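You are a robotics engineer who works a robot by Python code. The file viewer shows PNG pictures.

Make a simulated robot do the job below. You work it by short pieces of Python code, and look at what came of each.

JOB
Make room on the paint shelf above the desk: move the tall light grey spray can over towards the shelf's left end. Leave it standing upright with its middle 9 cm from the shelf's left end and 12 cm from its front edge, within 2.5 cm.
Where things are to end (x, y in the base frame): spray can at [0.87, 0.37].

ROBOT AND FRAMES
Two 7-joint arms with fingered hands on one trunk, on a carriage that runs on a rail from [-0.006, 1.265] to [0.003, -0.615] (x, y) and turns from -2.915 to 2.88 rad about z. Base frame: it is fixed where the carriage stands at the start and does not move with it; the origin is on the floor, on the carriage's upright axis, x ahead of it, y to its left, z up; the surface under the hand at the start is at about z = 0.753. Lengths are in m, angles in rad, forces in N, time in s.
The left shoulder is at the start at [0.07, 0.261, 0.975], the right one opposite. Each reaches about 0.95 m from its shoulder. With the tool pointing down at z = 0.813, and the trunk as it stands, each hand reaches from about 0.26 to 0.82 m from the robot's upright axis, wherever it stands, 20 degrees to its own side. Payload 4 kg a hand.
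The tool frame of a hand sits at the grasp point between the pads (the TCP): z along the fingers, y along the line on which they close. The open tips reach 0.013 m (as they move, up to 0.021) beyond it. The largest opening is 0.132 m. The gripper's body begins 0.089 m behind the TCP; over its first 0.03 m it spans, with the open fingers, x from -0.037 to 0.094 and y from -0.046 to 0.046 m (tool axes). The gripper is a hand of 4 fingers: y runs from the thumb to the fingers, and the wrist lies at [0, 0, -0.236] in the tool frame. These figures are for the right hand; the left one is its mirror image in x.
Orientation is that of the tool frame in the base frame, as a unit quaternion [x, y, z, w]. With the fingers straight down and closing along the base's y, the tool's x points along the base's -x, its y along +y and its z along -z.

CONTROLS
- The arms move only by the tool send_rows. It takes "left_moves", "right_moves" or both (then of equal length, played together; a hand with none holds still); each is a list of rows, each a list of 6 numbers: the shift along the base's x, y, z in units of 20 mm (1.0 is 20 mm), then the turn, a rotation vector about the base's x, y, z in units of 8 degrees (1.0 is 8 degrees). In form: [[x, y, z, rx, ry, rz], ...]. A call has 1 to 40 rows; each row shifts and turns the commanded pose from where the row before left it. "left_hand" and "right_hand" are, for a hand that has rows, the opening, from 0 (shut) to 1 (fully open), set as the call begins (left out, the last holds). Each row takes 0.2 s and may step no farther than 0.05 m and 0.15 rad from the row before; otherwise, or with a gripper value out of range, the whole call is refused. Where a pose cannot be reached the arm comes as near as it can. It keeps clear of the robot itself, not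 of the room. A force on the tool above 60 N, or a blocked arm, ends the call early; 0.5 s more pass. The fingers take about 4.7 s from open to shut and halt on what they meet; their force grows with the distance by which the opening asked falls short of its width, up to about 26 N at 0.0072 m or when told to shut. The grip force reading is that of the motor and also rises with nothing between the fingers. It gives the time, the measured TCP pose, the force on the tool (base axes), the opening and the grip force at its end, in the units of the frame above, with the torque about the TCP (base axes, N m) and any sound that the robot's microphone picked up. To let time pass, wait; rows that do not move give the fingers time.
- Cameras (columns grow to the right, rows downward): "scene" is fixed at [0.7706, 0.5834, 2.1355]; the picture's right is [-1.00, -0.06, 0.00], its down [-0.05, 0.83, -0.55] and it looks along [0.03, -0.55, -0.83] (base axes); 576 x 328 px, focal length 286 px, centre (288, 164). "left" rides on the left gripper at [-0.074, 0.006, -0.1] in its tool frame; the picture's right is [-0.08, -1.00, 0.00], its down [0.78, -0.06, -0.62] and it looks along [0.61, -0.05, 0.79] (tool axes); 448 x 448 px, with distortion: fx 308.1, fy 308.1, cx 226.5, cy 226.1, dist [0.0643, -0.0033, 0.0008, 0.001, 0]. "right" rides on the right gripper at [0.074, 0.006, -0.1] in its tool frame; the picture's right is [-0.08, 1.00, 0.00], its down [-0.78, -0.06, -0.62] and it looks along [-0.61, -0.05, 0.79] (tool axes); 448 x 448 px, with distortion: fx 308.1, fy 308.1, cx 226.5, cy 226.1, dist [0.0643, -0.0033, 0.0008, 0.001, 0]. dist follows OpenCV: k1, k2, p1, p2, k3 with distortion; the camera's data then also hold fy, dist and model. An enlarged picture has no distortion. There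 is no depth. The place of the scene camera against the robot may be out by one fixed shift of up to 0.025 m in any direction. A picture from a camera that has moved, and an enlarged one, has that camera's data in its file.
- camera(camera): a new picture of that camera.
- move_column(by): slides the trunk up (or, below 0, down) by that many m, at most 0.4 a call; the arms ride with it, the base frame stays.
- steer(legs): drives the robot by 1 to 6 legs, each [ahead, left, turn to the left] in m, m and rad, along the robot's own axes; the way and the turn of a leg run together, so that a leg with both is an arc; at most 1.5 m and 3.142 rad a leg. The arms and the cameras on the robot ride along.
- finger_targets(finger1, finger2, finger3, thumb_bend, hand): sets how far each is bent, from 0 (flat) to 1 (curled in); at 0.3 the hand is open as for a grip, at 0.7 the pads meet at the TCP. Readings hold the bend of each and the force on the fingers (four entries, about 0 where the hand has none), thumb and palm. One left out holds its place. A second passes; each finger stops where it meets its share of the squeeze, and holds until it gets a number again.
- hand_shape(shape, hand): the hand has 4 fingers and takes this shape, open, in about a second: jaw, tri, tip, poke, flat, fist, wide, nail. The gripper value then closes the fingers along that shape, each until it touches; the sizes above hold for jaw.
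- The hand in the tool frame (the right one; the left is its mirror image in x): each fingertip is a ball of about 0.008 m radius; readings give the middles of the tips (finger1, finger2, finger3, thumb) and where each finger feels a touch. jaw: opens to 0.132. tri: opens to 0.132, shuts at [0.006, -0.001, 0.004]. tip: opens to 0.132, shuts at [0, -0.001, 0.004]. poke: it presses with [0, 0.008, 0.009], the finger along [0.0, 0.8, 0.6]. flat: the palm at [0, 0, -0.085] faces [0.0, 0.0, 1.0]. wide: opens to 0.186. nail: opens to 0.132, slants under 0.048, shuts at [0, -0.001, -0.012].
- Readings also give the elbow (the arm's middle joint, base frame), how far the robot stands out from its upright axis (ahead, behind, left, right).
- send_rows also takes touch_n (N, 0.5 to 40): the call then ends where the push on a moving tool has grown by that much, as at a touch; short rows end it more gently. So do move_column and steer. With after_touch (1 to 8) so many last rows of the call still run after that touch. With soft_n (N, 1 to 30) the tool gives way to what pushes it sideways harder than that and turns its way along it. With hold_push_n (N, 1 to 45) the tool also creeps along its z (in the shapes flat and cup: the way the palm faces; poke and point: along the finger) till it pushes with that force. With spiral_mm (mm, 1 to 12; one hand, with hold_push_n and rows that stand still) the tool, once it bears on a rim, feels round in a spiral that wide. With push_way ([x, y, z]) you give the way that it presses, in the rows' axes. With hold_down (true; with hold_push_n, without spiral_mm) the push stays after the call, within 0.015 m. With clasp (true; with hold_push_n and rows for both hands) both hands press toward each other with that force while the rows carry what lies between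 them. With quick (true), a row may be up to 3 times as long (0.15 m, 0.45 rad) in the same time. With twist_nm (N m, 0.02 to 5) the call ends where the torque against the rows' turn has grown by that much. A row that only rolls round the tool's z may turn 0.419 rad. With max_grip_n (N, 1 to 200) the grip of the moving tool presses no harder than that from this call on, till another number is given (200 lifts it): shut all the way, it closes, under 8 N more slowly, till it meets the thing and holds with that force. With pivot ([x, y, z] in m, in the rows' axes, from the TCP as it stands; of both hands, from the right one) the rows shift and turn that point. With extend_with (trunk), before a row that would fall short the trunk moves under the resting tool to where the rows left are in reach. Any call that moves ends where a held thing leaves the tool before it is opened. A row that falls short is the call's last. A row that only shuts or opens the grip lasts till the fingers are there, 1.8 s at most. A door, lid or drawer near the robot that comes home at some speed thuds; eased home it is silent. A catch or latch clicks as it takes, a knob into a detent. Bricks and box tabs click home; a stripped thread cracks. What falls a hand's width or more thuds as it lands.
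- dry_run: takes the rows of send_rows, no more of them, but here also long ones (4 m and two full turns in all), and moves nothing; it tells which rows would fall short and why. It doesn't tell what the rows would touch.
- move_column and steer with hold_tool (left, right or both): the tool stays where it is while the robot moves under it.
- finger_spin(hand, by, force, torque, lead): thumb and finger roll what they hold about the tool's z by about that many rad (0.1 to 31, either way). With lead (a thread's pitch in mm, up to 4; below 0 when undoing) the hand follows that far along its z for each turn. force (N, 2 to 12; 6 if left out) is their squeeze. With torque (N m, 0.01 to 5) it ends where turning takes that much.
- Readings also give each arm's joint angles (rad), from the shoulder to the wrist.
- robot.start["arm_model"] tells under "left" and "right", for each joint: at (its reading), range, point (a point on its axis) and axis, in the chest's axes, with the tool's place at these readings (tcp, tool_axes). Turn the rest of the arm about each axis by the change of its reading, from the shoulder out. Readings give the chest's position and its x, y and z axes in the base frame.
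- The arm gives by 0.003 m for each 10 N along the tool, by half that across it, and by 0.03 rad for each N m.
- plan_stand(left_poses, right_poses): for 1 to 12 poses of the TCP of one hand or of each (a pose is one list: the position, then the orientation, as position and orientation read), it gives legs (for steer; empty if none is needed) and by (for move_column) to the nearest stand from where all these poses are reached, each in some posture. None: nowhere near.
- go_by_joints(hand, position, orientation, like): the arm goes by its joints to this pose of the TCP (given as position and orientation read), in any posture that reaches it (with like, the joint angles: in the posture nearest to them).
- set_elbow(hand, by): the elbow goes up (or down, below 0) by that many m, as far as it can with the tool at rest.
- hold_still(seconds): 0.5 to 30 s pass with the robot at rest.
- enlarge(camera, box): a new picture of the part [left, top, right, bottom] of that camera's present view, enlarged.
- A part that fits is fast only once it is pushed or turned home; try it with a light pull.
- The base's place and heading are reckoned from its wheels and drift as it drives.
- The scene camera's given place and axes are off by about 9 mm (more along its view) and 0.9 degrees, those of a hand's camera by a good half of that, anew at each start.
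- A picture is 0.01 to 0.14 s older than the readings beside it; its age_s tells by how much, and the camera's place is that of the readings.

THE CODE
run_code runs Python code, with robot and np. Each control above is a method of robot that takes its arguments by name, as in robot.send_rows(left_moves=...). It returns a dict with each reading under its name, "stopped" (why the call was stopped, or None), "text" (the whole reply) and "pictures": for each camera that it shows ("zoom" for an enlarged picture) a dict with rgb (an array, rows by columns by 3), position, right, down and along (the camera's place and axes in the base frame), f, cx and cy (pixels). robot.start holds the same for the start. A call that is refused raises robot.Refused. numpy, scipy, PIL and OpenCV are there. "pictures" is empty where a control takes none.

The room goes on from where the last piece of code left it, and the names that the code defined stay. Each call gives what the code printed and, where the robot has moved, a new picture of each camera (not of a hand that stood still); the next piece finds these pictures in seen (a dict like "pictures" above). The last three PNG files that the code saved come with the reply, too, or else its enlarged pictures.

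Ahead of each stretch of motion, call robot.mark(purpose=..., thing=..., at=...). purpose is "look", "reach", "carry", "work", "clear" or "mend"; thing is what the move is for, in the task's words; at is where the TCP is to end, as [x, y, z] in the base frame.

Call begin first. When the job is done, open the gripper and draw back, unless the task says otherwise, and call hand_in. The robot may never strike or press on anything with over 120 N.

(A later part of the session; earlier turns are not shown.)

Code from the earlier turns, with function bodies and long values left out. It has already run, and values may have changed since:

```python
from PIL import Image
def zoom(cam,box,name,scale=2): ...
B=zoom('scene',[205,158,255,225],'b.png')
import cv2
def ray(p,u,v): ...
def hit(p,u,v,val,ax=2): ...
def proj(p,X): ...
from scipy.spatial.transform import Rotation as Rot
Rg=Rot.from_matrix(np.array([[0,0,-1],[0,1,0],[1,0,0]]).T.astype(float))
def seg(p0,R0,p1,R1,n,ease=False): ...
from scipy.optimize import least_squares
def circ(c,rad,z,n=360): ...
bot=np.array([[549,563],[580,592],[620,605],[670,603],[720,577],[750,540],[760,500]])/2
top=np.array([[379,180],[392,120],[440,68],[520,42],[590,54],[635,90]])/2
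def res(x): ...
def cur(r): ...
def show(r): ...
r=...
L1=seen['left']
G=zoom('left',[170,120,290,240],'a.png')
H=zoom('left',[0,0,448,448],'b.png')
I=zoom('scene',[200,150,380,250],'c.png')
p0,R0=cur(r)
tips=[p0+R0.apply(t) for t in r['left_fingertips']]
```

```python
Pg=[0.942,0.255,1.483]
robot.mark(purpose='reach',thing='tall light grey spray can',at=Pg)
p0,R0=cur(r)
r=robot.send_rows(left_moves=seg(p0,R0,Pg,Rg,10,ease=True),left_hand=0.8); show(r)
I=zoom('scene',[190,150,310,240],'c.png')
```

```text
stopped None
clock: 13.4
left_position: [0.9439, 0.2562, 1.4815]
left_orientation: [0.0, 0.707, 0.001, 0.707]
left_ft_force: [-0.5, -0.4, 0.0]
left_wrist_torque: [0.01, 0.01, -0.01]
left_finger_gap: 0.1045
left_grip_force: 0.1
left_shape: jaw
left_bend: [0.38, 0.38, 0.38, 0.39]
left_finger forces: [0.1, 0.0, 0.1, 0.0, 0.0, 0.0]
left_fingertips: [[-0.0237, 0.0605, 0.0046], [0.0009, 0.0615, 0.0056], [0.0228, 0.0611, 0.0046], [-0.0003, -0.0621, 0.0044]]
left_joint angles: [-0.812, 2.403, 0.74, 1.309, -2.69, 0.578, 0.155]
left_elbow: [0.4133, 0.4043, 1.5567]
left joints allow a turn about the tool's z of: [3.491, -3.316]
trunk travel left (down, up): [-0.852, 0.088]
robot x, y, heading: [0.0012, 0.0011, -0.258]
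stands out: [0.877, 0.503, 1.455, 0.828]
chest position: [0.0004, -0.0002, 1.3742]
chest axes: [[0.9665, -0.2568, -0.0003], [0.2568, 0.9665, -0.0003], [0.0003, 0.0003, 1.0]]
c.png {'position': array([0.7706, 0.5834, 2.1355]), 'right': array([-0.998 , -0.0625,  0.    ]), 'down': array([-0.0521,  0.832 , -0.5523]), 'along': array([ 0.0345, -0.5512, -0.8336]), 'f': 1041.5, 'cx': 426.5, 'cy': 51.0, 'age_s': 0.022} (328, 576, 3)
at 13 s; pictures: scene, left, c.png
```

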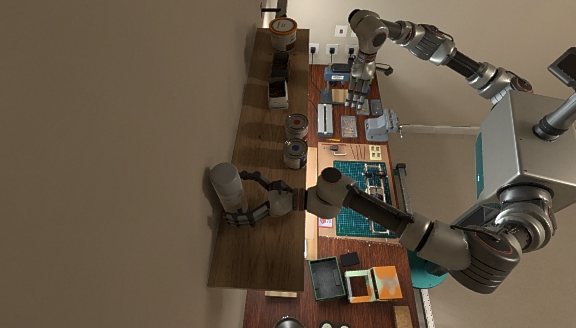

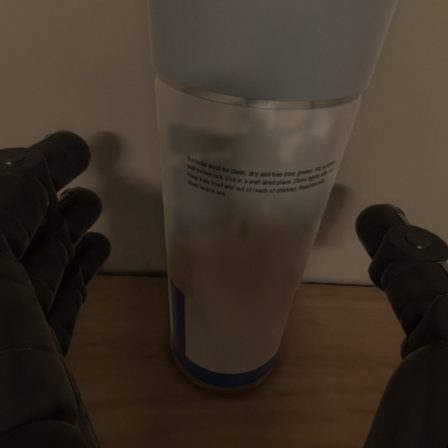

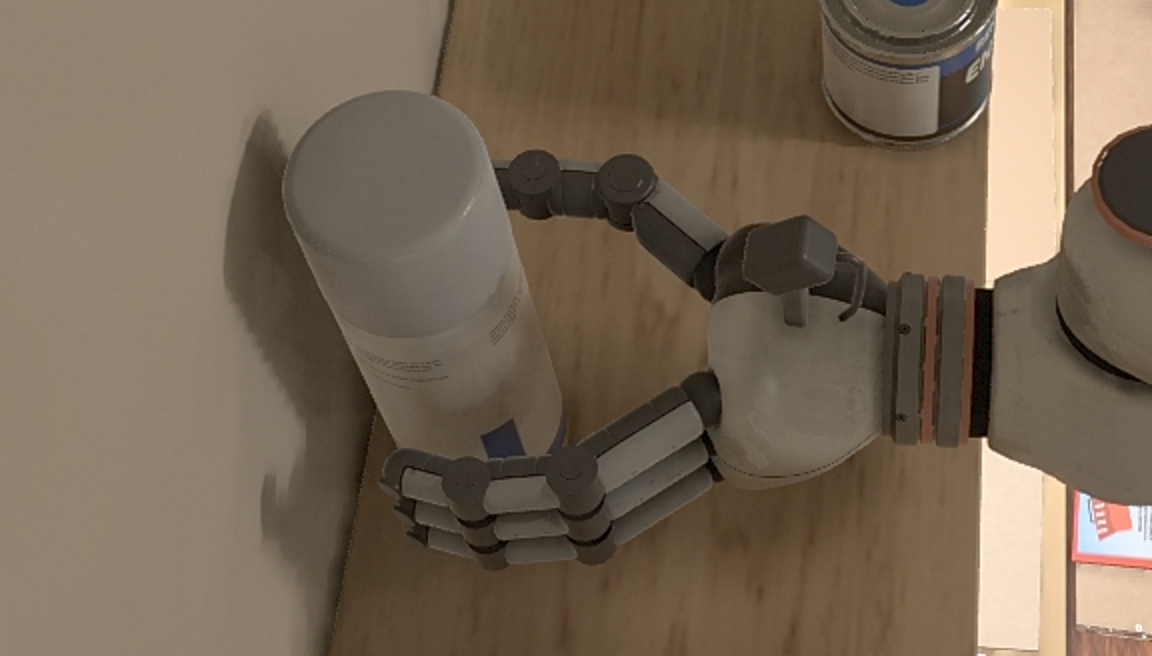

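```python
L2=seen['left']
a=[]
for uv in [(157,90),(356,110)]:
    o,d=ray(L2,*uv); a.append(np.arctan2(d[1],d[0]))
half2=(a[0]-a[1])/2; mid2=(a[0]+a[1])/2
half1=(0.055+0.1594)/2
dx=L2['position'][0]-L1['position'][0]
rad=dx/(1/np.sin(half1)-np.cos(mid2)/np.sin(half2)); D2=rad/np.sin(half2)
print(rad,L2['position'][:2]+D2*np.array([np.cos(mid2),np.sin(mid2)]))
for z in (1.39,1.394,1.398): print(z,hit(L2,222,394,z),hit(G,440/2,675/2,z),'back',hit(L2,330,284,z),hit(L1,400,185,z))
```

```text
0.03243523958896787 [0.9529 0.2501]
1.39 [0.9168 0.2518 1.39  ] [0.9179 0.2496 1.39  ] back [0.9957 0.1737 1.39  ] [0.9977 0.0307 1.39  ]
1.394 [0.915 0.252 1.394] [0.9121 0.25   1.394 ] back [0.992  0.1758 1.394 ] [0.9902 0.0357 1.394 ]
1.398 [0.9132 0.2523 1.398 ] [0.9064 0.2503 1.398 ] back [0.9883 0.1779 1.398 ] [0.9828 0.0408 1.398 ]
at 13 s; pictures: none, as the robot has not moved
```

```python
Pg=np.array([0.949,0.253,1.482])
robot.mark(purpose='reach',thing='tall light grey spray can',at=list(Pg))
p0,R0=cur(r)
rows=seg(p0,Rg,Pg,Rg,3)+[[0]*6]*5
r=robot.send_rows(left_moves=rows,left_hand=0.0,max_grip_n=22); show(r)
I=zoom('scene',[190,150,310,240],'c.png')
```

```text
stopped None
clock: 15.5
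left_position: [0.9471, 0.2517, 1.4828]
left_orientation: [0.002, 0.706, 0.001, 0.708]
left_ft_force: [0.5, 1.4, 0.4]
left_mean force: [-0.09, 0.3, -0.08]
left_wrist_torque: [0.03, 0.04, 0.01]
left_finger_gap: 0.0646
left_grip_force: 15.6
left_shape: jaw
left_bend: [0.51, 0.51, 0.51, 0.5]
left_finger forces: [0.6, 0.5, 0.5, 0.1, 0.3, 0.0]
left_fingertips: [[-0.0223, 0.0391, 0.0047], [0.0006, 0.039, 0.0049], [0.0227, 0.0391, 0.0047], [0.0002, -0.0425, 0.0044]]
left_touch: [[-0.0227, 0.0318, 0.0038], [0.0001, 0.0314, 0.0039], [0.023, 0.0318, 0.0036], [0.0003, -0.0339, 0.0041]]
left_joint angles: [-0.824, 2.419, 0.742, 1.285, -2.684, 0.569, 0.157]
left_elbow: [0.4176, 0.4001, 1.5567]
left joints allow a turn about the tool's z of: [3.316, -3.316]
trunk travel left (down, up): [-0.852, 0.088]
robot x, y, heading: [0.0012, 0.0011, -0.258]
stands out: [0.878, 0.503, 1.455, 0.828]
chest position: [0.0004, -0.0017, 1.3741]
chest axes: [[0.9664, -0.257, -0.0001], [0.257, 0.9664, 0.0002], [0.0, -0.0002, 1.0]]
c.png {'position': array([0.7706, 0.5834, 2.1355]), 'right': array([-0.998 , -0.0625,  0.    ]), 'down': array([-0.0521,  0.832 , -0.5523]), 'along': array([ 0.0345, -0.5512, -0.8336]), 'f': 1041.5, 'cx': 426.5, 'cy': 51.0, 'age_s': 0.039} (328, 576, 3)
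at 16 s; pictures: scene, left, c.png
```

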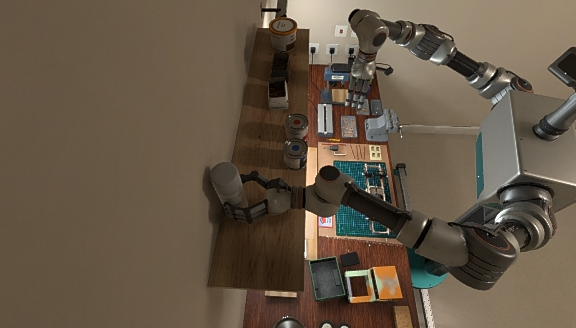

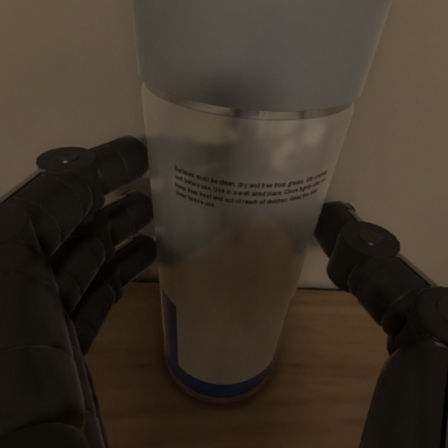

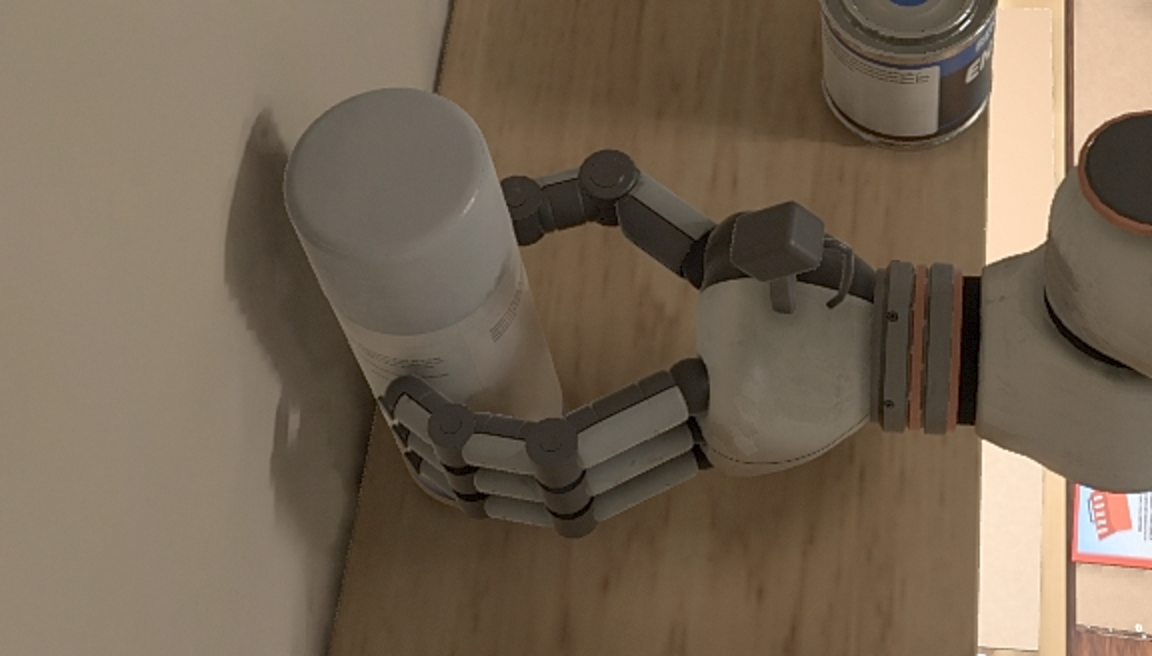

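```python
r=robot.hold_still(seconds=0.8); show(r)
```

```text
stopped None
clock: 16.3
left_position: [0.9481, 0.2528, 1.4834]
left_orientation: [0.001, 0.706, 0.0, 0.708]
left_ft_force: [0.3, 0.6, 0.8]
left_mean force: [0.5, 0.67, 0.37]
left_wrist_torque: [-0.03, 0.0, 0.05]
left_finger_gap: 0.0596
left_grip_force: 22.1
left_shape: jaw
left_bend: [0.53, 0.53, 0.53, 0.51]
left_finger forces: [7.1, 7.0, 7.1, 0.0, 21.1, 0.0]
left_fingertips: [[-0.0225, 0.0368, 0.0045], [0.0001, 0.0371, 0.0047], [0.0229, 0.0368, 0.0045], [0.0001, -0.0411, 0.0032]]
left_touch: [[-0.023, 0.0309, 0.0036], [0.0005, 0.0311, 0.0041], [0.0235, 0.0312, 0.0042], [0.0008, -0.0346, 0.0028]]
left_joint angles: [-0.824, 2.419, 0.742, 1.283, -2.684, 0.569, 0.157]
left_elbow: [0.4185, 0.3992, 1.5581]
trunk travel left (down, up): [-0.852, 0.088]
robot x, y, heading: [0.0012, 0.0011, -0.258]
stands out: [0.878, 0.503, 1.455, 0.828]
chest position: [0.0005, -0.0013, 1.3741]
chest axes: [[0.9664, -0.2569, -0.0001], [0.2569, 0.9664, -0.0001], [0.0001, 0.0001, 1.0]]
at 16 s; pictures: scene, left
```

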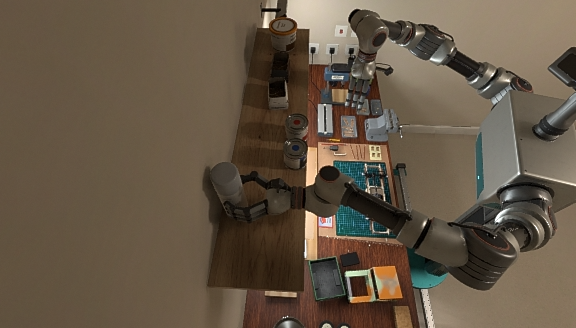

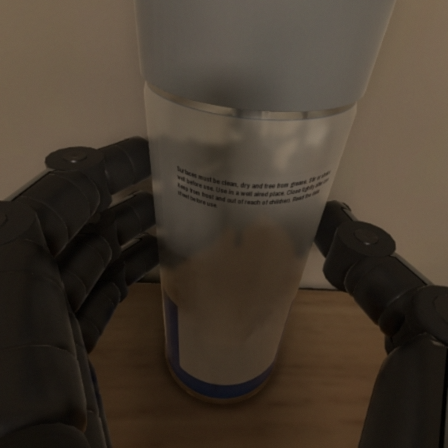

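```python
L3=seen['left']
pG,RG=cur(r)
Pt=np.array([0.871,0.370,pG[2]])
robot.mark(purpose='carry',thing='tall light grey spray can',at=list(Pt))
s=np.array([0,0,0.02,0.08,0.2,0.35,0.52,0.69,0.83,0.93,0.98,1.0])
h=np.array([0,0.006,0.015,0.023,0.028,0.03,0.03,0.029,0.026,0.021,0.016,0.012])
P=pG+np.outer(s,Pt-pG); P[:,2]+=h
rows=[list(d/0.02)+[0,0,0] for d in np.diff(P,axis=0)]
print(robot.dry_run(left_moves=rows)['text'])
r=robot.send_rows(left_moves=rows); show(r)
I=zoom('scene',[190,190,340,310],'c.png')
```

```text
every row is in reach
left fingertips at the last pose, as now bent (base frame): [[0.875, 0.406, 1.518], [0.875, 0.406, 1.495], [0.875, 0.406, 1.472], [0.874, 0.328, 1.495]]
stopped None
clock: 19.6
left_position: [0.8703, 0.3696, 1.495]
left_orientation: [0.002, 0.707, -0.001, 0.707]
left_ft_force: [0.0, -0.1, -3.4]
left_wrist_torque: [-0.01, 0.0, 0.0]
left_finger_gap: 0.0596
left_grip_force: 22.1
left_shape: jaw
left_bend: [0.53, 0.53, 0.53, 0.51]
left_finger forces: [6.9, 6.9, 7.1, 0.0, 21.3, 0.0]
left_fingertips: [[-0.0225, 0.0368, 0.0045], [0.0001, 0.0371, 0.0047], [0.0229, 0.0368, 0.0045], [0.0001, -0.0411, 0.0032]]
left_touch: [[-0.0236, 0.031, 0.0035], [0.0, 0.0303, 0.0036], [0.0229, 0.0312, 0.004], [-0.0005, -0.0357, 0.0034]]
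left_joint angles: [-0.525, 2.065, 0.627, 1.536, -2.621, 0.51, -0.115]
left_elbow: [0.3311, 0.5138, 1.5272]
left joints allow a turn about the tool's z of: [3.491, -3.665]
trunk travel left (down, up): [-0.852, 0.088]
robot x, y, heading: [0.0012, 0.0011, -0.258]
stands out: [0.773, 0.503, 1.455, 0.828]
chest position: [0.0003, 0.0008, 1.3734]
chest axes: [[0.9664, -0.2569, -0.0004], [0.2569, 0.9664, -0.0004], [0.0005, 0.0003, 1.0]]
c.png {'position': array([0.7706, 0.5834, 2.1355]), 'right': array([-0.998 , -0.0625,  0.    ]), 'down': array([-0.0521,  0.832 , -0.5523]), 'along': array([ 0.0345, -0.5512, -0.8336]), 'f': 781.1, 'cx': 350.9, 'cy': -71.1, 'age_s': 0.041} (328, 576, 3)
at 20 s; pictures: scene, left, c.png
```

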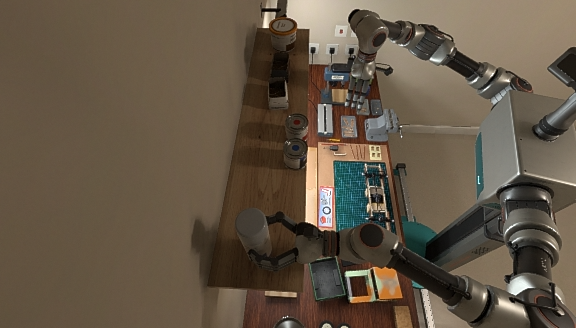

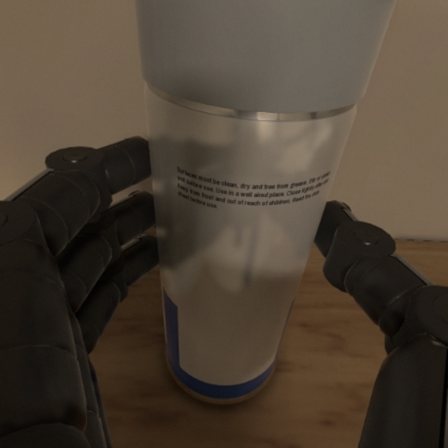

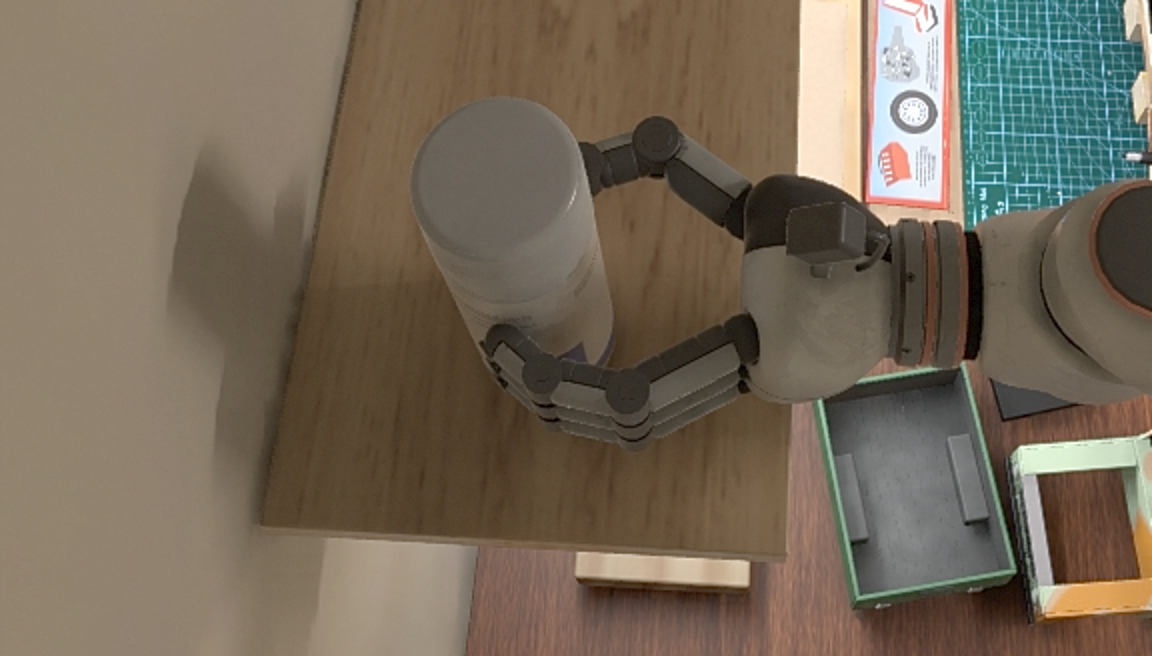

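```python
robot.mark(purpose='carry',thing='tall light grey spray can',at=list(Pt))
rows=[[0,0,-d/20,0,0,0] for d in (4,4,2,1.5,1,1,1,0.7)]
r=robot.send_rows(left_moves=rows,touch_n=3.0); show(r)
```

```text
stopped stopped in row 2 (left hand): the force on the tool changed by as much as was asked; the commanded pose now lies on the row's line, as far along as the tool got
clock: 20.6
left_position: [0.8707, 0.3688, 1.4944]
left_orientation: [0.002, 0.706, 0.001, 0.708]
left_ft_force: [1.3, 0.1, 0.5]
left_wrist_torque: [0.09, -0.06, -0.05]
left_finger_gap: 0.0254
left_grip_force: 22.0
left_shape: jaw
left_bend: [0.68, 0.68, 0.67, 0.63]
left_finger forces: [4.7, 5.1, 6.5, 0.1, 17.7, 0.0]
left_fingertips: [[-0.023, 0.0121, 0.0021], [0.0002, 0.0137, 0.0024], [0.0235, 0.015, 0.0024], [-0.0003, -0.0152, -0.0014]]
left_touch: [[-0.0225, 0.0301, -0.0622], [-0.0001, 0.0319, -0.0579], [0.0232, 0.0326, -0.0538], [0.0012, -0.0235, -0.0267]]
left_joint angles: [-0.532, 2.063, 0.634, 1.536, -2.634, 0.511, -0.108]
left_elbow: [0.3316, 0.513, 1.5296]
left joints allow a turn about the tool's z of: [3.491, -3.665]
trunk travel left (down, up): [-0.852, 0.088]
robot x, y, heading: [0.0012, 0.0011, -0.258]
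stands out: [0.763, 0.503, 1.455, 0.828]
chest position: [0.0002, 0.0006, 1.3735]
chest axes: [[0.9665, -0.2568, -0.0004], [0.2568, 0.9665, -0.0003], [0.0005, 0.0002, 1.0]]
stopped in row 2 (left hand): the force on the tool changed by as much as was asked; the commanded pose now lies on the row's line, as far along as the tool got
at 21 s; pictures: scene, left
```

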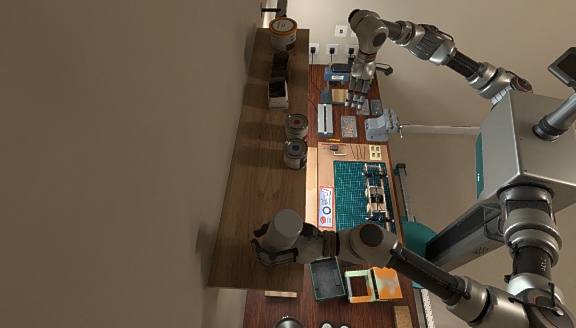

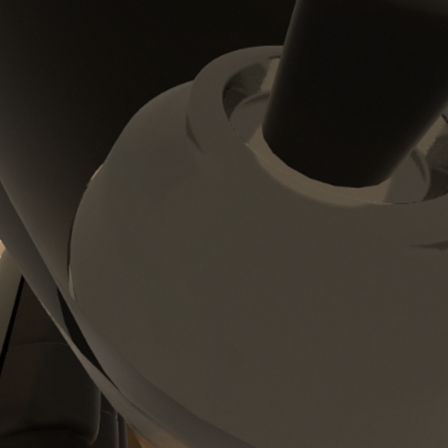

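```python
I=zoom('scene',[190,190,340,310],'c.png')
J=zoom('scene',[240,200,325,275],'b.png')
K=zoom('right',[0,0,448,448],'a.png')
```

```text
c.png {'position': array([0.7706, 0.5834, 2.1355]), 'right': array([-0.998 , -0.0625,  0.    ]), 'down': array([-0.0521,  0.832 , -0.5523]), 'along': array([ 0.0345, -0.5512, -0.8336]), 'f': 781.1, 'cx': 350.9, 'cy': -71.1, 'age_s': 0.031} (328, 576, 3)
b.png {'position': array([0.7706, 0.5834, 2.1355]), 'right': array([-0.998 , -0.0625,  0.    ]), 'down': array([-0.0521,  0.832 , -0.5523]), 'along': array([ 0.0345, -0.5512, -0.8336]), 'f': 1249.8, 'cx': 312.1, 'cy': -157.4, 'age_s': 0.031} (328, 576, 3)
a.png {'position': array([ 0.5042, -0.2222,  1.4873]), 'right': array([0.3305, 0.9438, 0.0003]), 'down': array([ 0.7422, -0.2602,  0.6175]), 'along': array([ 0.5829, -0.2039, -0.7865]), 'f': 317.7, 'cx': 226.7, 'cy': 226.2, 'age_s': 0.047} (448, 448, 3)
at 21 s; pictures: c.png, b.png, a.png
```

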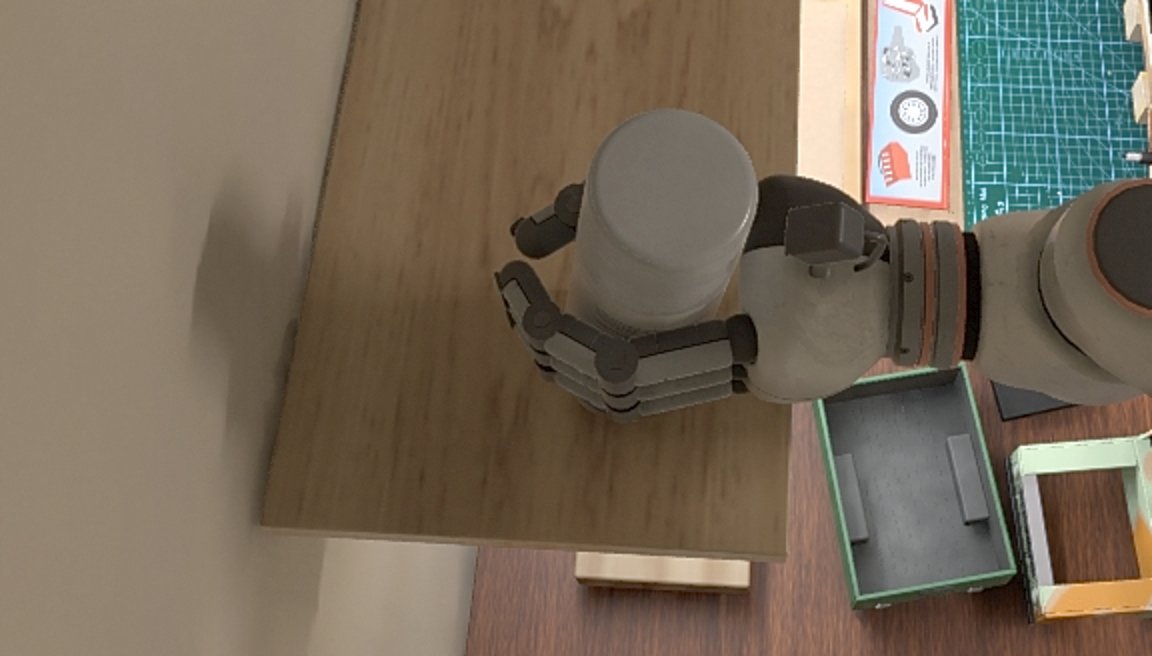

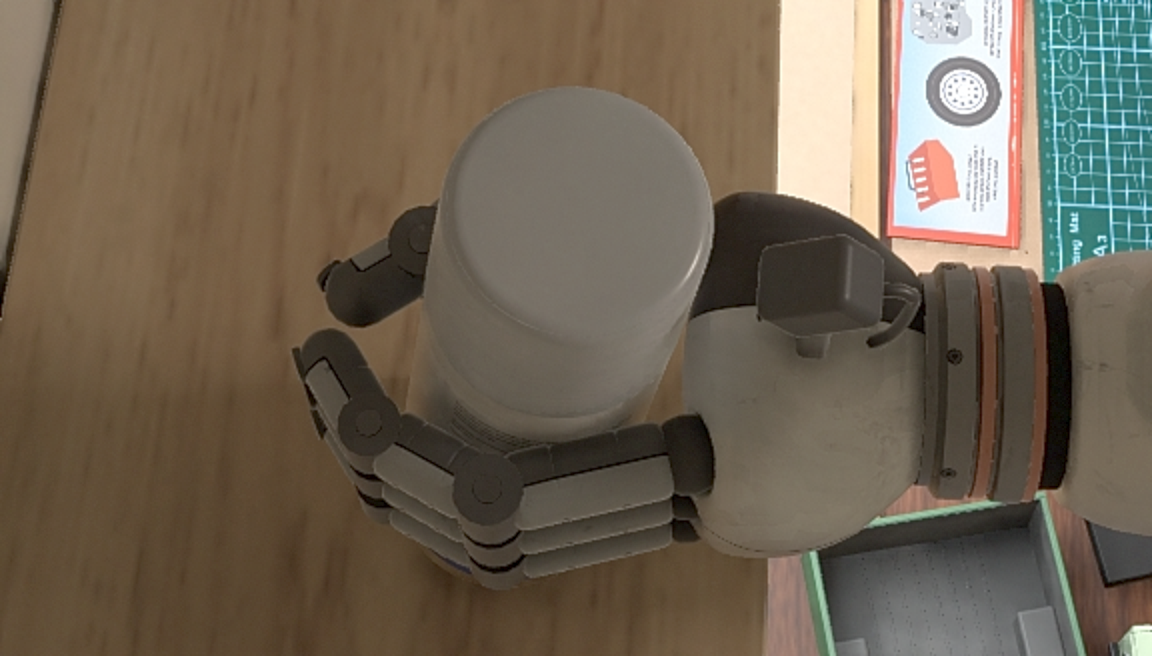

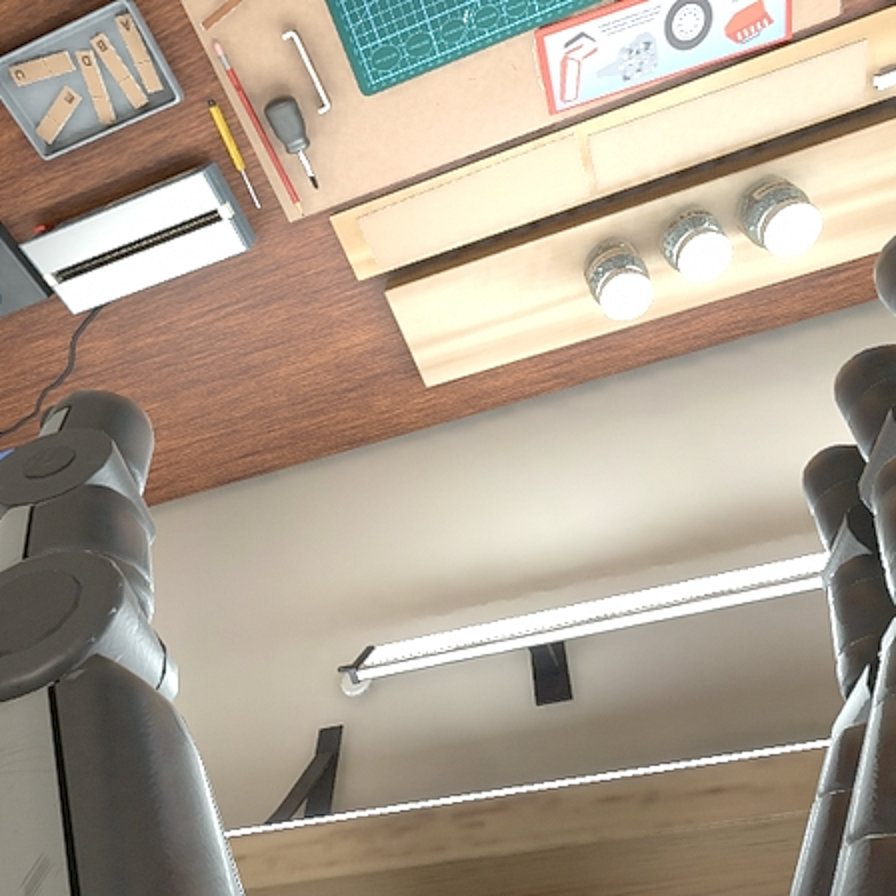

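```python
def projN(p,X):
    d=X-p['position']; z=d@p['along']
    return np.c_[p['cx']+p['f']*(d@p['right'])/z,p['cy']+p['f']*(d@p['down'])/z]
def canpts(base,tx,ty,rad,Hh):
    Rm=Rot.from_rotvec([tx,ty,0]); a=np.linspace(0,2*np.pi,180,endpoint=False); out=[]
    prof=[(rad,0.002),(rad,Hh-0.055)]+[(rad-0.0004-0.004*(1-np.cos(t)),Hh-0.004+0.004*np.sin(t)) for t in np.linspace(0,np.pi/2,5)]
    for rr,z in prof: out.append(np.c_[rr*np.cos(a),rr*np.sin(a),np.full(len(a),z)])
    return Rm.apply(np.vstack(out))+base
from scipy.spatial import ConvexHull
def sd(p,X,q):
    h=ConvexHull(projN(p,X)); return (q@h.equations[:,:2].T+h.equations[:,2]).max(1)
ZS=1.391
qB=np.vstack([bot,top,np.array([[410,270],[470,395],[515,495],[665,165],[715,340],[745,430]])/2])
s0=least_squares(lambda x:sd(B,canpts([x[0],x[1],ZS],0,0,x[2],x[3]),qB),[0.935,0.255,0.0325,0.2]); print(s0.x,s0.fun)
rad,Hh=s0.x[2:]
qI=np.array([[412,185],[430,128],[500,96],[560,117],[582,160],[600,265],[610,310],[425,240],[455,305]])/2
s1=least_squares(lambda x:sd(I,canpts([x[0],x[1],ZS+0.012],x[2],x[3],rad,Hh),qI),[0.86,0.37,0,0]); print('before',s1.x,s1.fun)
s1b=least_squares(lambda x:sd(I,canpts([x[0],x[1],ZS+0.012],0,0,rad,Hh),qI),[0.86,0.37]); print('before upright',s1b.x,s1b.fun)
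qJ=np.array([[441,195],[468,133],[520,95],[575,86],[640,102],[690,148],[713,215],[704,275],[675,350],[650,410],[428,270],[420,330],[408,400],[440,563],[468,577]])/2
s2=least_squares(lambda x:sd(J,canpts(x[:3],x[3],x[4],rad,Hh),qJ),[0.825,0.37,1.397,0,-0.18]); print('now',s2.x,np.degrees(s2.x[3:]),s2.fun)
s3=least_squares(lambda x:sd(J,canpts([x[0],x[1],ZS+rad*np.hypot(x[2],x[3])],x[2],x[3],rad,Hh),qJ),[0.825,0.37,0,-0.18]); print('now on shelf',s3.x,np.degrees(s3.x[2:]),s3.fun)
def overlay(p,X,name):
    im=np.array(Image.fromarray(p['rgb']).resize((p['rgb'].shape[1]*2,p['rgb'].shape[0]*2),Image.BICUBIC)); im=(255*(im/255)**0.55).astype(np.uint8)
    q=projN(p,X)*2; h=ConvexHull(q); cv2.polylines(im,[np.round(q[h.vertices]).astype(np.int32)],True,(255,0,0),1); Image.fromarray(im).save(name)
overlay(J,canpts(s2.x[:3],*s2.x[3:],rad,Hh),'a.png')
```

```text
[0.9355 0.2549 0.0321 0.1971] [-1.932  -1.8795 -1.6948 -0.1293  1.0623  2.1736  2.2799  1.4538  1.2427
  0.9259 -0.4838 -1.5542 -2.0594  1.9489 -0.5026 -0.7441 -1.3176 -0.6623
  2.01  ]
before [ 0.8592  0.3673 -0.0177 -0.0022] [-1.1541  0.4747 -0.2628  0.3157 -0.3924 -0.7147  0.5072  0.5845 -0.1172]
before upright [0.8587 0.3704] [-0.9402  0.56   -0.3306  0.0162 -0.652  -0.6151  0.7637  0.6605 -0.7627]
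now [ 0.8181  0.3743  1.3968  0.0336 -0.1206] [ 1.9264 -6.9111] [ 0.0374  0.3412  0.2985 -0.152   0.2443 -0.4464 -0.295   0.7618  0.1663
 -0.5218 -0.0161 -0.68   -0.0662  0.519  -0.3976]
now on shelf [ 0.8182  0.3739  0.0359 -0.1213] [ 2.0542 -6.9474] [ 0.2978  0.466   0.3339 -0.155   0.2374 -0.4187 -0.1633  0.9983  0.3894
 -0.3174  0.1819 -0.5276  0.0235  0.4859 -0.4197]
at 21 s; pictures: a.png
```

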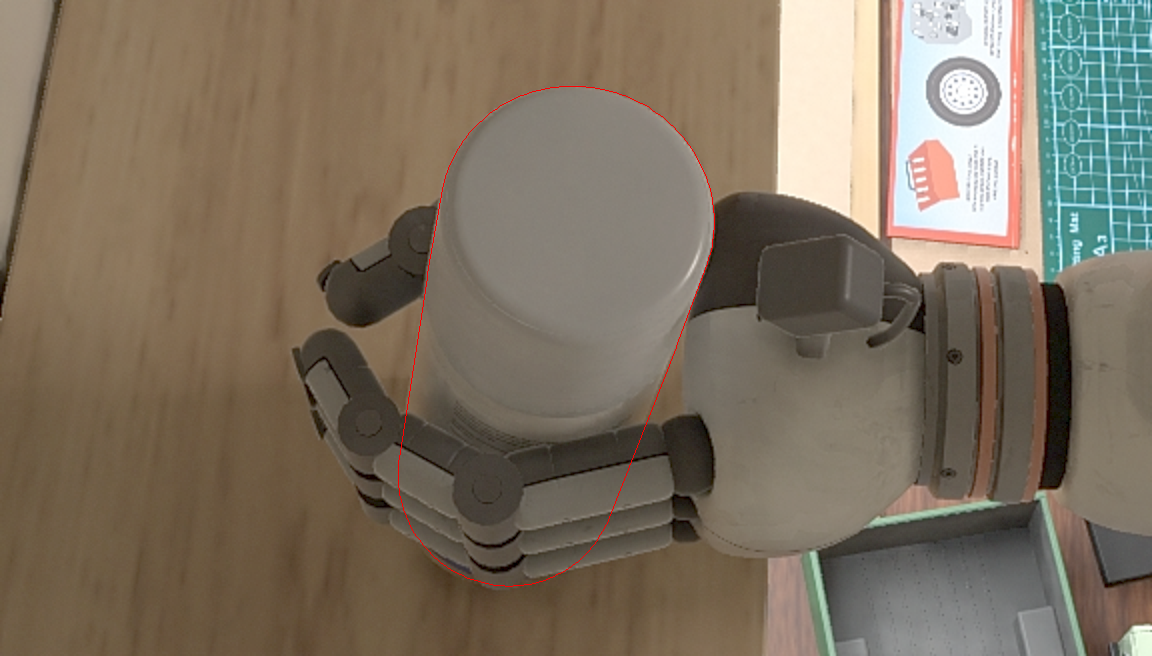

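```python
p0,R0=cur(r)
base0=np.array([0.831,0.372,1.395]); base1=np.array([0.872,0.368,1.398])
rv=np.radians([-2.3,7.0,0])
s=np.array([0,0.02,0.1,0.26,0.46,0.66,0.84,0.95,1.0])
h=np.array([0,0.004,0.007,0.008,0.008,0.007,0.005,0.002,0])
P=np.array([base0+(base1-base0)*t+[0,0,hh]+Rot.from_rotvec(rv*t).apply(p0-base0) for t,hh in zip(s,h)])
rows=[list(d/0.02)+list(np.degrees(rv)*ds/8) for d,ds in zip(np.diff(P,axis=0),np.diff(s))]
robot.mark(purpose='mend',thing='tall light grey spray can',at=[float(v) for v in P[-1]-[0,0,0.007]])
d=robot.dry_run(left_moves=rows)['text']; print(d,P[-1])
if d.startswith('every'):
    r=robot.send_rows(left_moves=rows); show(r)
J=zoom('scene',[220,200,305,275],'b.png')
```

```text
every row is in reach
left fingertips at the last pose, as now bent (base frame): [[0.929, 0.381, 1.512], [0.926, 0.38, 1.49], [0.923, 0.38, 1.467], [0.923, 0.354, 1.491]] [0.9235 0.3687 1.4919]
stopped None
clock: 24.0
left_position: [0.9242, 0.369, 1.4912]
left_orientation: [-0.017, 0.748, -0.014, 0.663]
left_ft_force: [0.0, 0.1, -4.4]
left_wrist_torque: [0.0, -0.19, 0.0]
left_finger_gap: 0.0217
left_grip_force: 21.6
left_shape: jaw
left_bend: [0.69, 0.69, 0.68, 0.63]
left_finger forces: [6.5, 8.1, 7.6, 0.0, 24.1, 0.0]
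left_fingertips: [[-0.0227, 0.0121, 0.0037], [0.0, 0.0108, 0.0027], [0.0231, 0.0116, 0.003], [-0.0006, -0.0156, -0.0005]]
left_touch: [[-0.0234, 0.0294, -0.0601], [0.0005, 0.0311, -0.0569], [0.0242, 0.0322, -0.0536], [-0.0006, -0.0241, -0.0261]]
left_joint angles: [-0.597, 2.314, 0.424, 1.199, -2.164, 0.264, -0.248]
left_elbow: [0.3666, 0.4487, 1.5746]
left joints allow a turn about the tool's z of: [3.665, -3.84]
trunk travel left (down, up): [-0.852, 0.088]
robot x, y, heading: [0.0012, 0.0011, -0.258]
stands out: [0.815, 0.503, 1.456, 0.828]
chest position: [0.0005, 0.0006, 1.3734]
chest axes: [[0.9664, -0.2569, -0.0006], [0.2569, 0.9664, -0.0003], [0.0007, 0.0002, 1.0]]
b.png {'position': array([0.7706, 0.5834, 2.1355]), 'right': array([-0.998 , -0.0625,  0.    ]), 'down': array([-0.0521,  0.832 , -0.5523]), 'along': array([ 0.0345, -0.5512, -0.8336]), 'f': 1249.8, 'cx': 399.5, 'cy': -157.4, 'age_s': 0.025} (328, 576, 3)
at 24 s; pictures: scene, left, b.png
```

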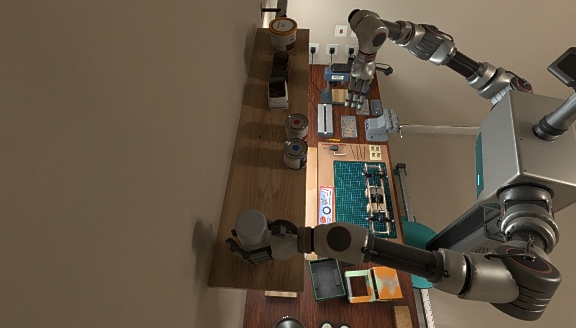

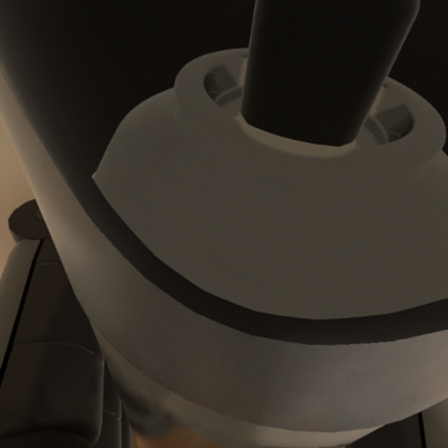

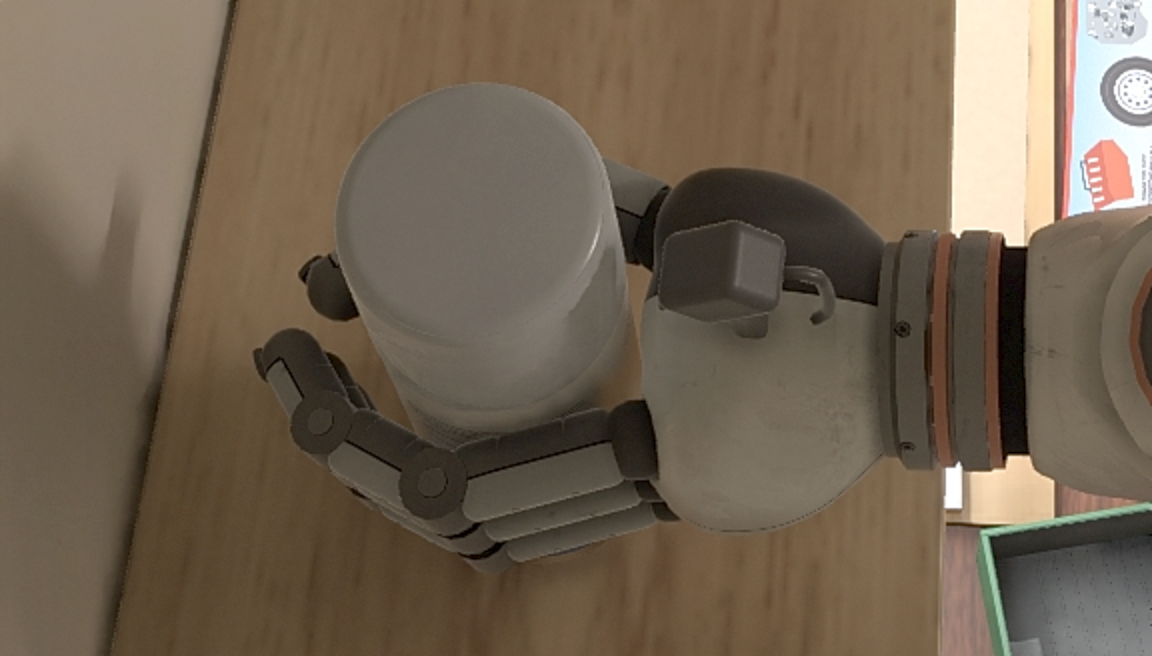

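```python
qJ=np.array([[335,220],[352,157],[405,102],[482,82],[550,102],[598,150],[618,220],[630,290],[638,350],[345,275],[375,350],[405,410],[560,553],[585,545]])/2
s2=least_squares(lambda x:sd(J,canpts(x[:3],x[3],x[4],rad,Hh),qJ),[0.86,0.37,1.397,0,0]); print('now',s2.x,np.degrees(s2.x[3:]),s2.fun)
overlay(J,canpts(s2.x[:3],*s2.x[3:],rad,Hh),'a.png')
```

```text
now [ 0.8594  0.3687  1.3994 -0.0238 -0.0053] [-1.3662 -0.3065] [-0.3561  0.1588  0.6737  0.0281 -0.8487 -0.048   0.5725  0.3636 -0.5436
 -0.2456  0.676  -0.5837 -0.0826  0.1519]
at 24 s; pictures: a.png
```

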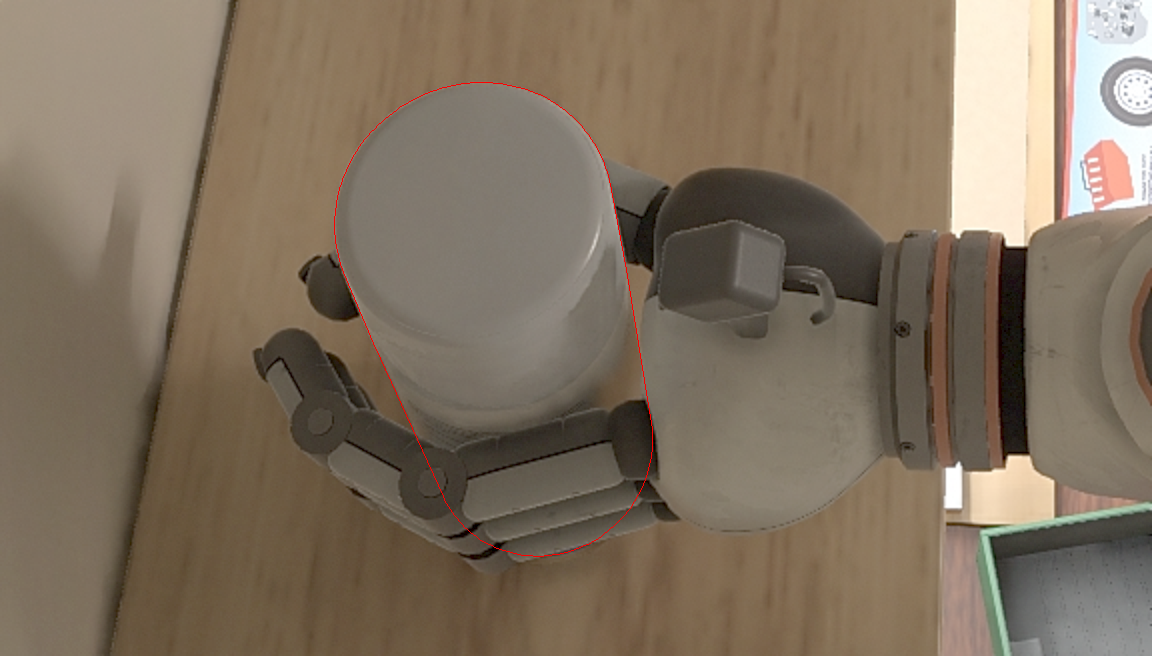

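```python
p0,R0=cur(r)
robot.mark(purpose='carry',thing='tall light grey spray can',at=[float(v) for v in p0-[0,0,0.008]])
rows=[[0,0,-d/20,0,0,0] for d in (2.5,2.5,1.5,1,1,1,1,1,1)]
r=robot.send_rows(left_moves=rows,touch_n=3.0); show(r)
J=zoom('scene',[220,200,305,275],'b.png')
```

```text
stopped stopped in row 5 (left hand): the force on the tool changed by as much as was asked; the commanded pose now lies on the row's line, as far along as the tool got
clock: 25.5
left_position: [0.9228, 0.37, 1.485]
left_orientation: [-0.017, 0.75, -0.014, 0.661]
left_ft_force: [-0.4, -0.6, -3.9]
left_wrist_torque: [0.03, -0.2, 0.02]
left_finger_gap: 0.0215
left_grip_force: 22.1
left_shape: jaw
left_bend: [0.68, 0.7, 0.7, 0.63]
left_finger forces: [6.3, 8.0, 8.2, 0.1, 24.2, 0.0]
left_fingertips: [[-0.0227, 0.0121, 0.0037], [0.0, 0.0108, 0.0027], [0.0235, 0.0114, 0.0023], [-0.0006, -0.0156, -0.0005]]
left_touch: [[-0.0229, 0.0298, -0.0597], [-0.0004, 0.031, -0.0555], [0.0227, 0.0319, -0.0545], [0.0, -0.0235, -0.0262]]
left_joint angles: [-0.604, 2.307, 0.435, 1.208, -2.178, 0.271, -0.243]
left_elbow: [0.3685, 0.4488, 1.5707]
left joints allow a turn about the tool's z of: [3.665, -3.84]
trunk travel left (down, up): [-0.852, 0.088]
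robot x, y, heading: [0.0012, 0.0011, -0.258]
stands out: [0.815, 0.503, 1.455, 0.828]
chest position: [0.0003, 0.0008, 1.3734]
chest axes: [[0.9665, -0.2568, -0.0004], [0.2568, 0.9665, -0.0004], [0.0005, 0.0003, 1.0]]
stopped in row 5 (left hand): the force on the tool changed by as much as was asked; the commanded pose now lies on the row's line, as far along as the tool got
b.png {'position': array([0.7706, 0.5834, 2.1355]), 'right': array([-0.998 , -0.0625,  0.    ]), 'down': array([-0.0521,  0.832 , -0.5523]), 'along': array([ 0.0345, -0.5512, -0.8336]), 'f': 1249.8, 'cx': 399.5, 'cy': -157.4, 'age_s': 0.022} (328, 576, 3)
at 25 s; pictures: scene, left, b.png
```

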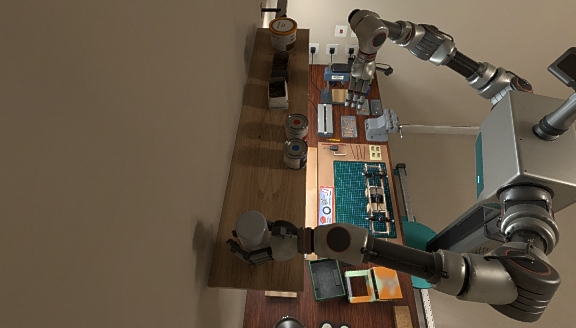

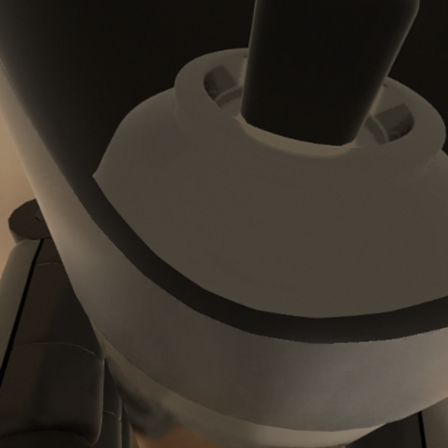

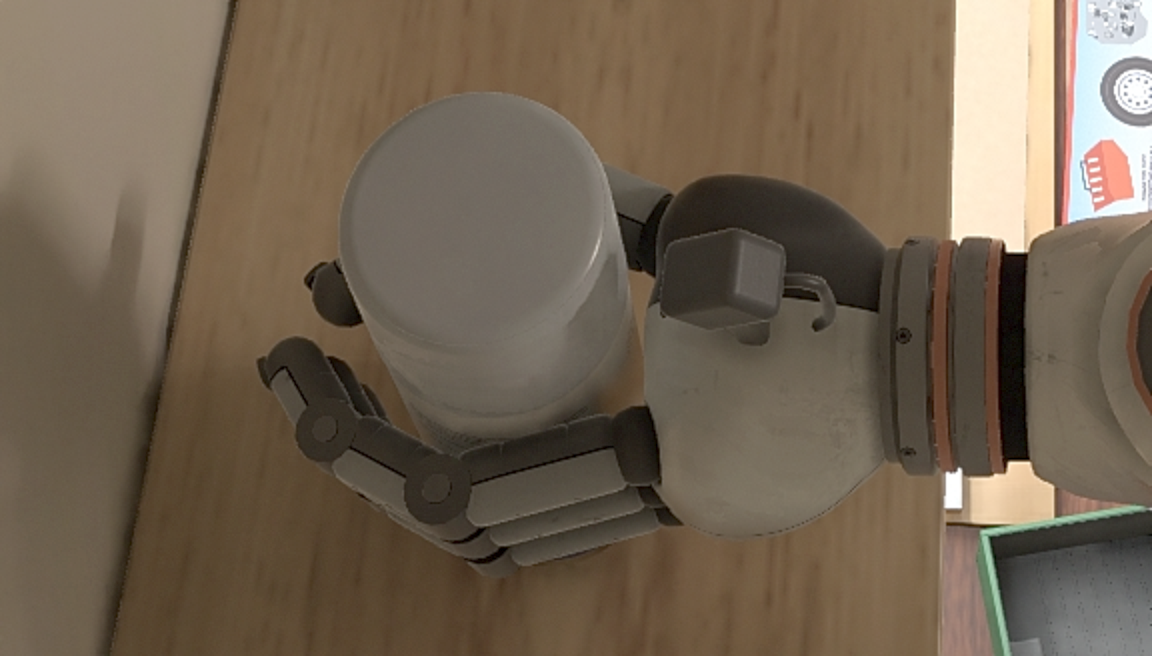

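```python
r=robot.send_rows(left_moves=[[0,0,-0.04,0,0,0],[0,0,-0.04,0,0,0]]+[[0]*6]*3); show(r)
```

```text
stopped None
clock: 26.5
left_position: [0.9227, 0.3697, 1.4851]
left_orientation: [-0.016, 0.751, -0.014, 0.66]
left_ft_force: [1.2, -0.2, -1.6]
left_mean force: [0.35, 0.07, -1.7]
left_wrist_torque: [0.02, -0.05, -0.01]
left_finger_gap: 0.0223
left_grip_force: 21.5
left_shape: jaw
left_bend: [0.69, 0.71, 0.69, 0.63]
left_finger forces: [6.4, 7.5, 7.2, 0.0, 23.1, 0.0]
left_fingertips: [[-0.0227, 0.0121, 0.0037], [0.0, 0.009, 0.001], [0.0235, 0.0114, 0.0023], [-0.0006, -0.0156, -0.0005]]
left_touch: [[-0.0229, 0.0297, -0.0608], [-0.0003, 0.0313, -0.0562], [0.0231, 0.0323, -0.0537], [0.0002, -0.024, -0.0268]]
left_joint angles: [-0.606, 2.309, 0.431, 1.206, -2.175, 0.269, -0.244]
left_elbow: [0.3674, 0.4488, 1.5711]
left joints allow a turn about the tool's z of: [3.665, -3.84]
trunk travel left (down, up): [-0.852, 0.088]
robot x, y, heading: [0.0012, 0.0011, -0.258]
stands out: [0.815, 0.503, 1.455, 0.828]
chest position: [-0.0, 0.0003, 1.3735]
chest axes: [[0.9664, -0.2569, -0.0004], [0.2569, 0.9664, 0.0], [0.0003, -0.0001, 1.0]]
at 27 s; pictures: scene
```

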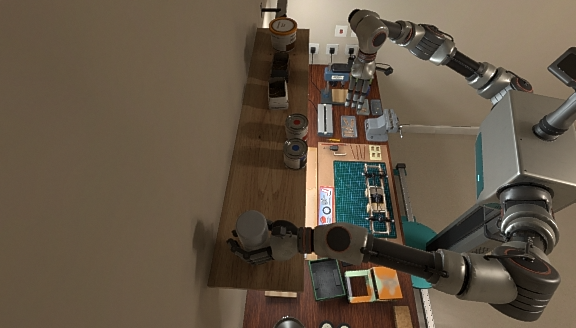

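```python
robot.mark(purpose='clear',thing='tall light grey spray can',at=[0.70,0.37,1.51])
r=robot.send_rows(left_moves=[[0]*6]*4,left_hand=0.9); show(r)
J=zoom('scene',[210,190,320,290],'b.png')
```

```text
stopped None
clock: 29.9
left_position: [0.924, 0.3707, 1.4828]
left_orientation: [-0.016, 0.751, -0.015, 0.66]
left_ft_force: [0.3, 0.4, 0.3]
left_mean force: [0.38, 0.09, 0.44]
left_wrist_torque: [-0.02, -0.01, 0.04]
left_finger_gap: 0.1196
left_grip_force: 0.3
left_shape: jaw
left_bend: [0.34, 0.34, 0.34, 0.34]
left_finger forces: [0.0, 0.0, 0.1, 0.0, 0.1, 0.0]
left_fingertips: [[-0.0225, 0.0669, 0.0057], [0.0, 0.0673, 0.0044], [0.0221, 0.0677, 0.0055], [-0.0003, -0.0685, 0.0041]]
left_joint angles: [-0.609, 2.313, 0.428, 1.197, -2.169, 0.262, -0.246]
left_elbow: [0.3682, 0.4472, 1.572]
left joints allow a turn about the tool's z of: [3.665, -3.84]
trunk travel left (down, up): [-0.852, 0.088]
robot x, y, heading: [0.0012, 0.0011, -0.258]
stands out: [0.832, 0.503, 1.455, 0.828]
chest position: [-0.0009, 0.0009, 1.3743]
chest axes: [[0.9664, -0.2569, -0.0001], [0.2569, 0.9664, 0.0], [0.0001, 0.0, 1.0]]
b.png {'position': array([0.7706, 0.5834, 2.1355]), 'right': array([-0.998 , -0.0625,  0.    ]), 'down': array([-0.0521,  0.832 , -0.5523]), 'along': array([ 0.0345, -0.5512, -0.8336]), 'f': 937.3, 'cx': 363.4, 'cy': -85.3, 'age_s': 0.044} (328, 576, 3)
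at 30 s; pictures: scene, left, b.png
```

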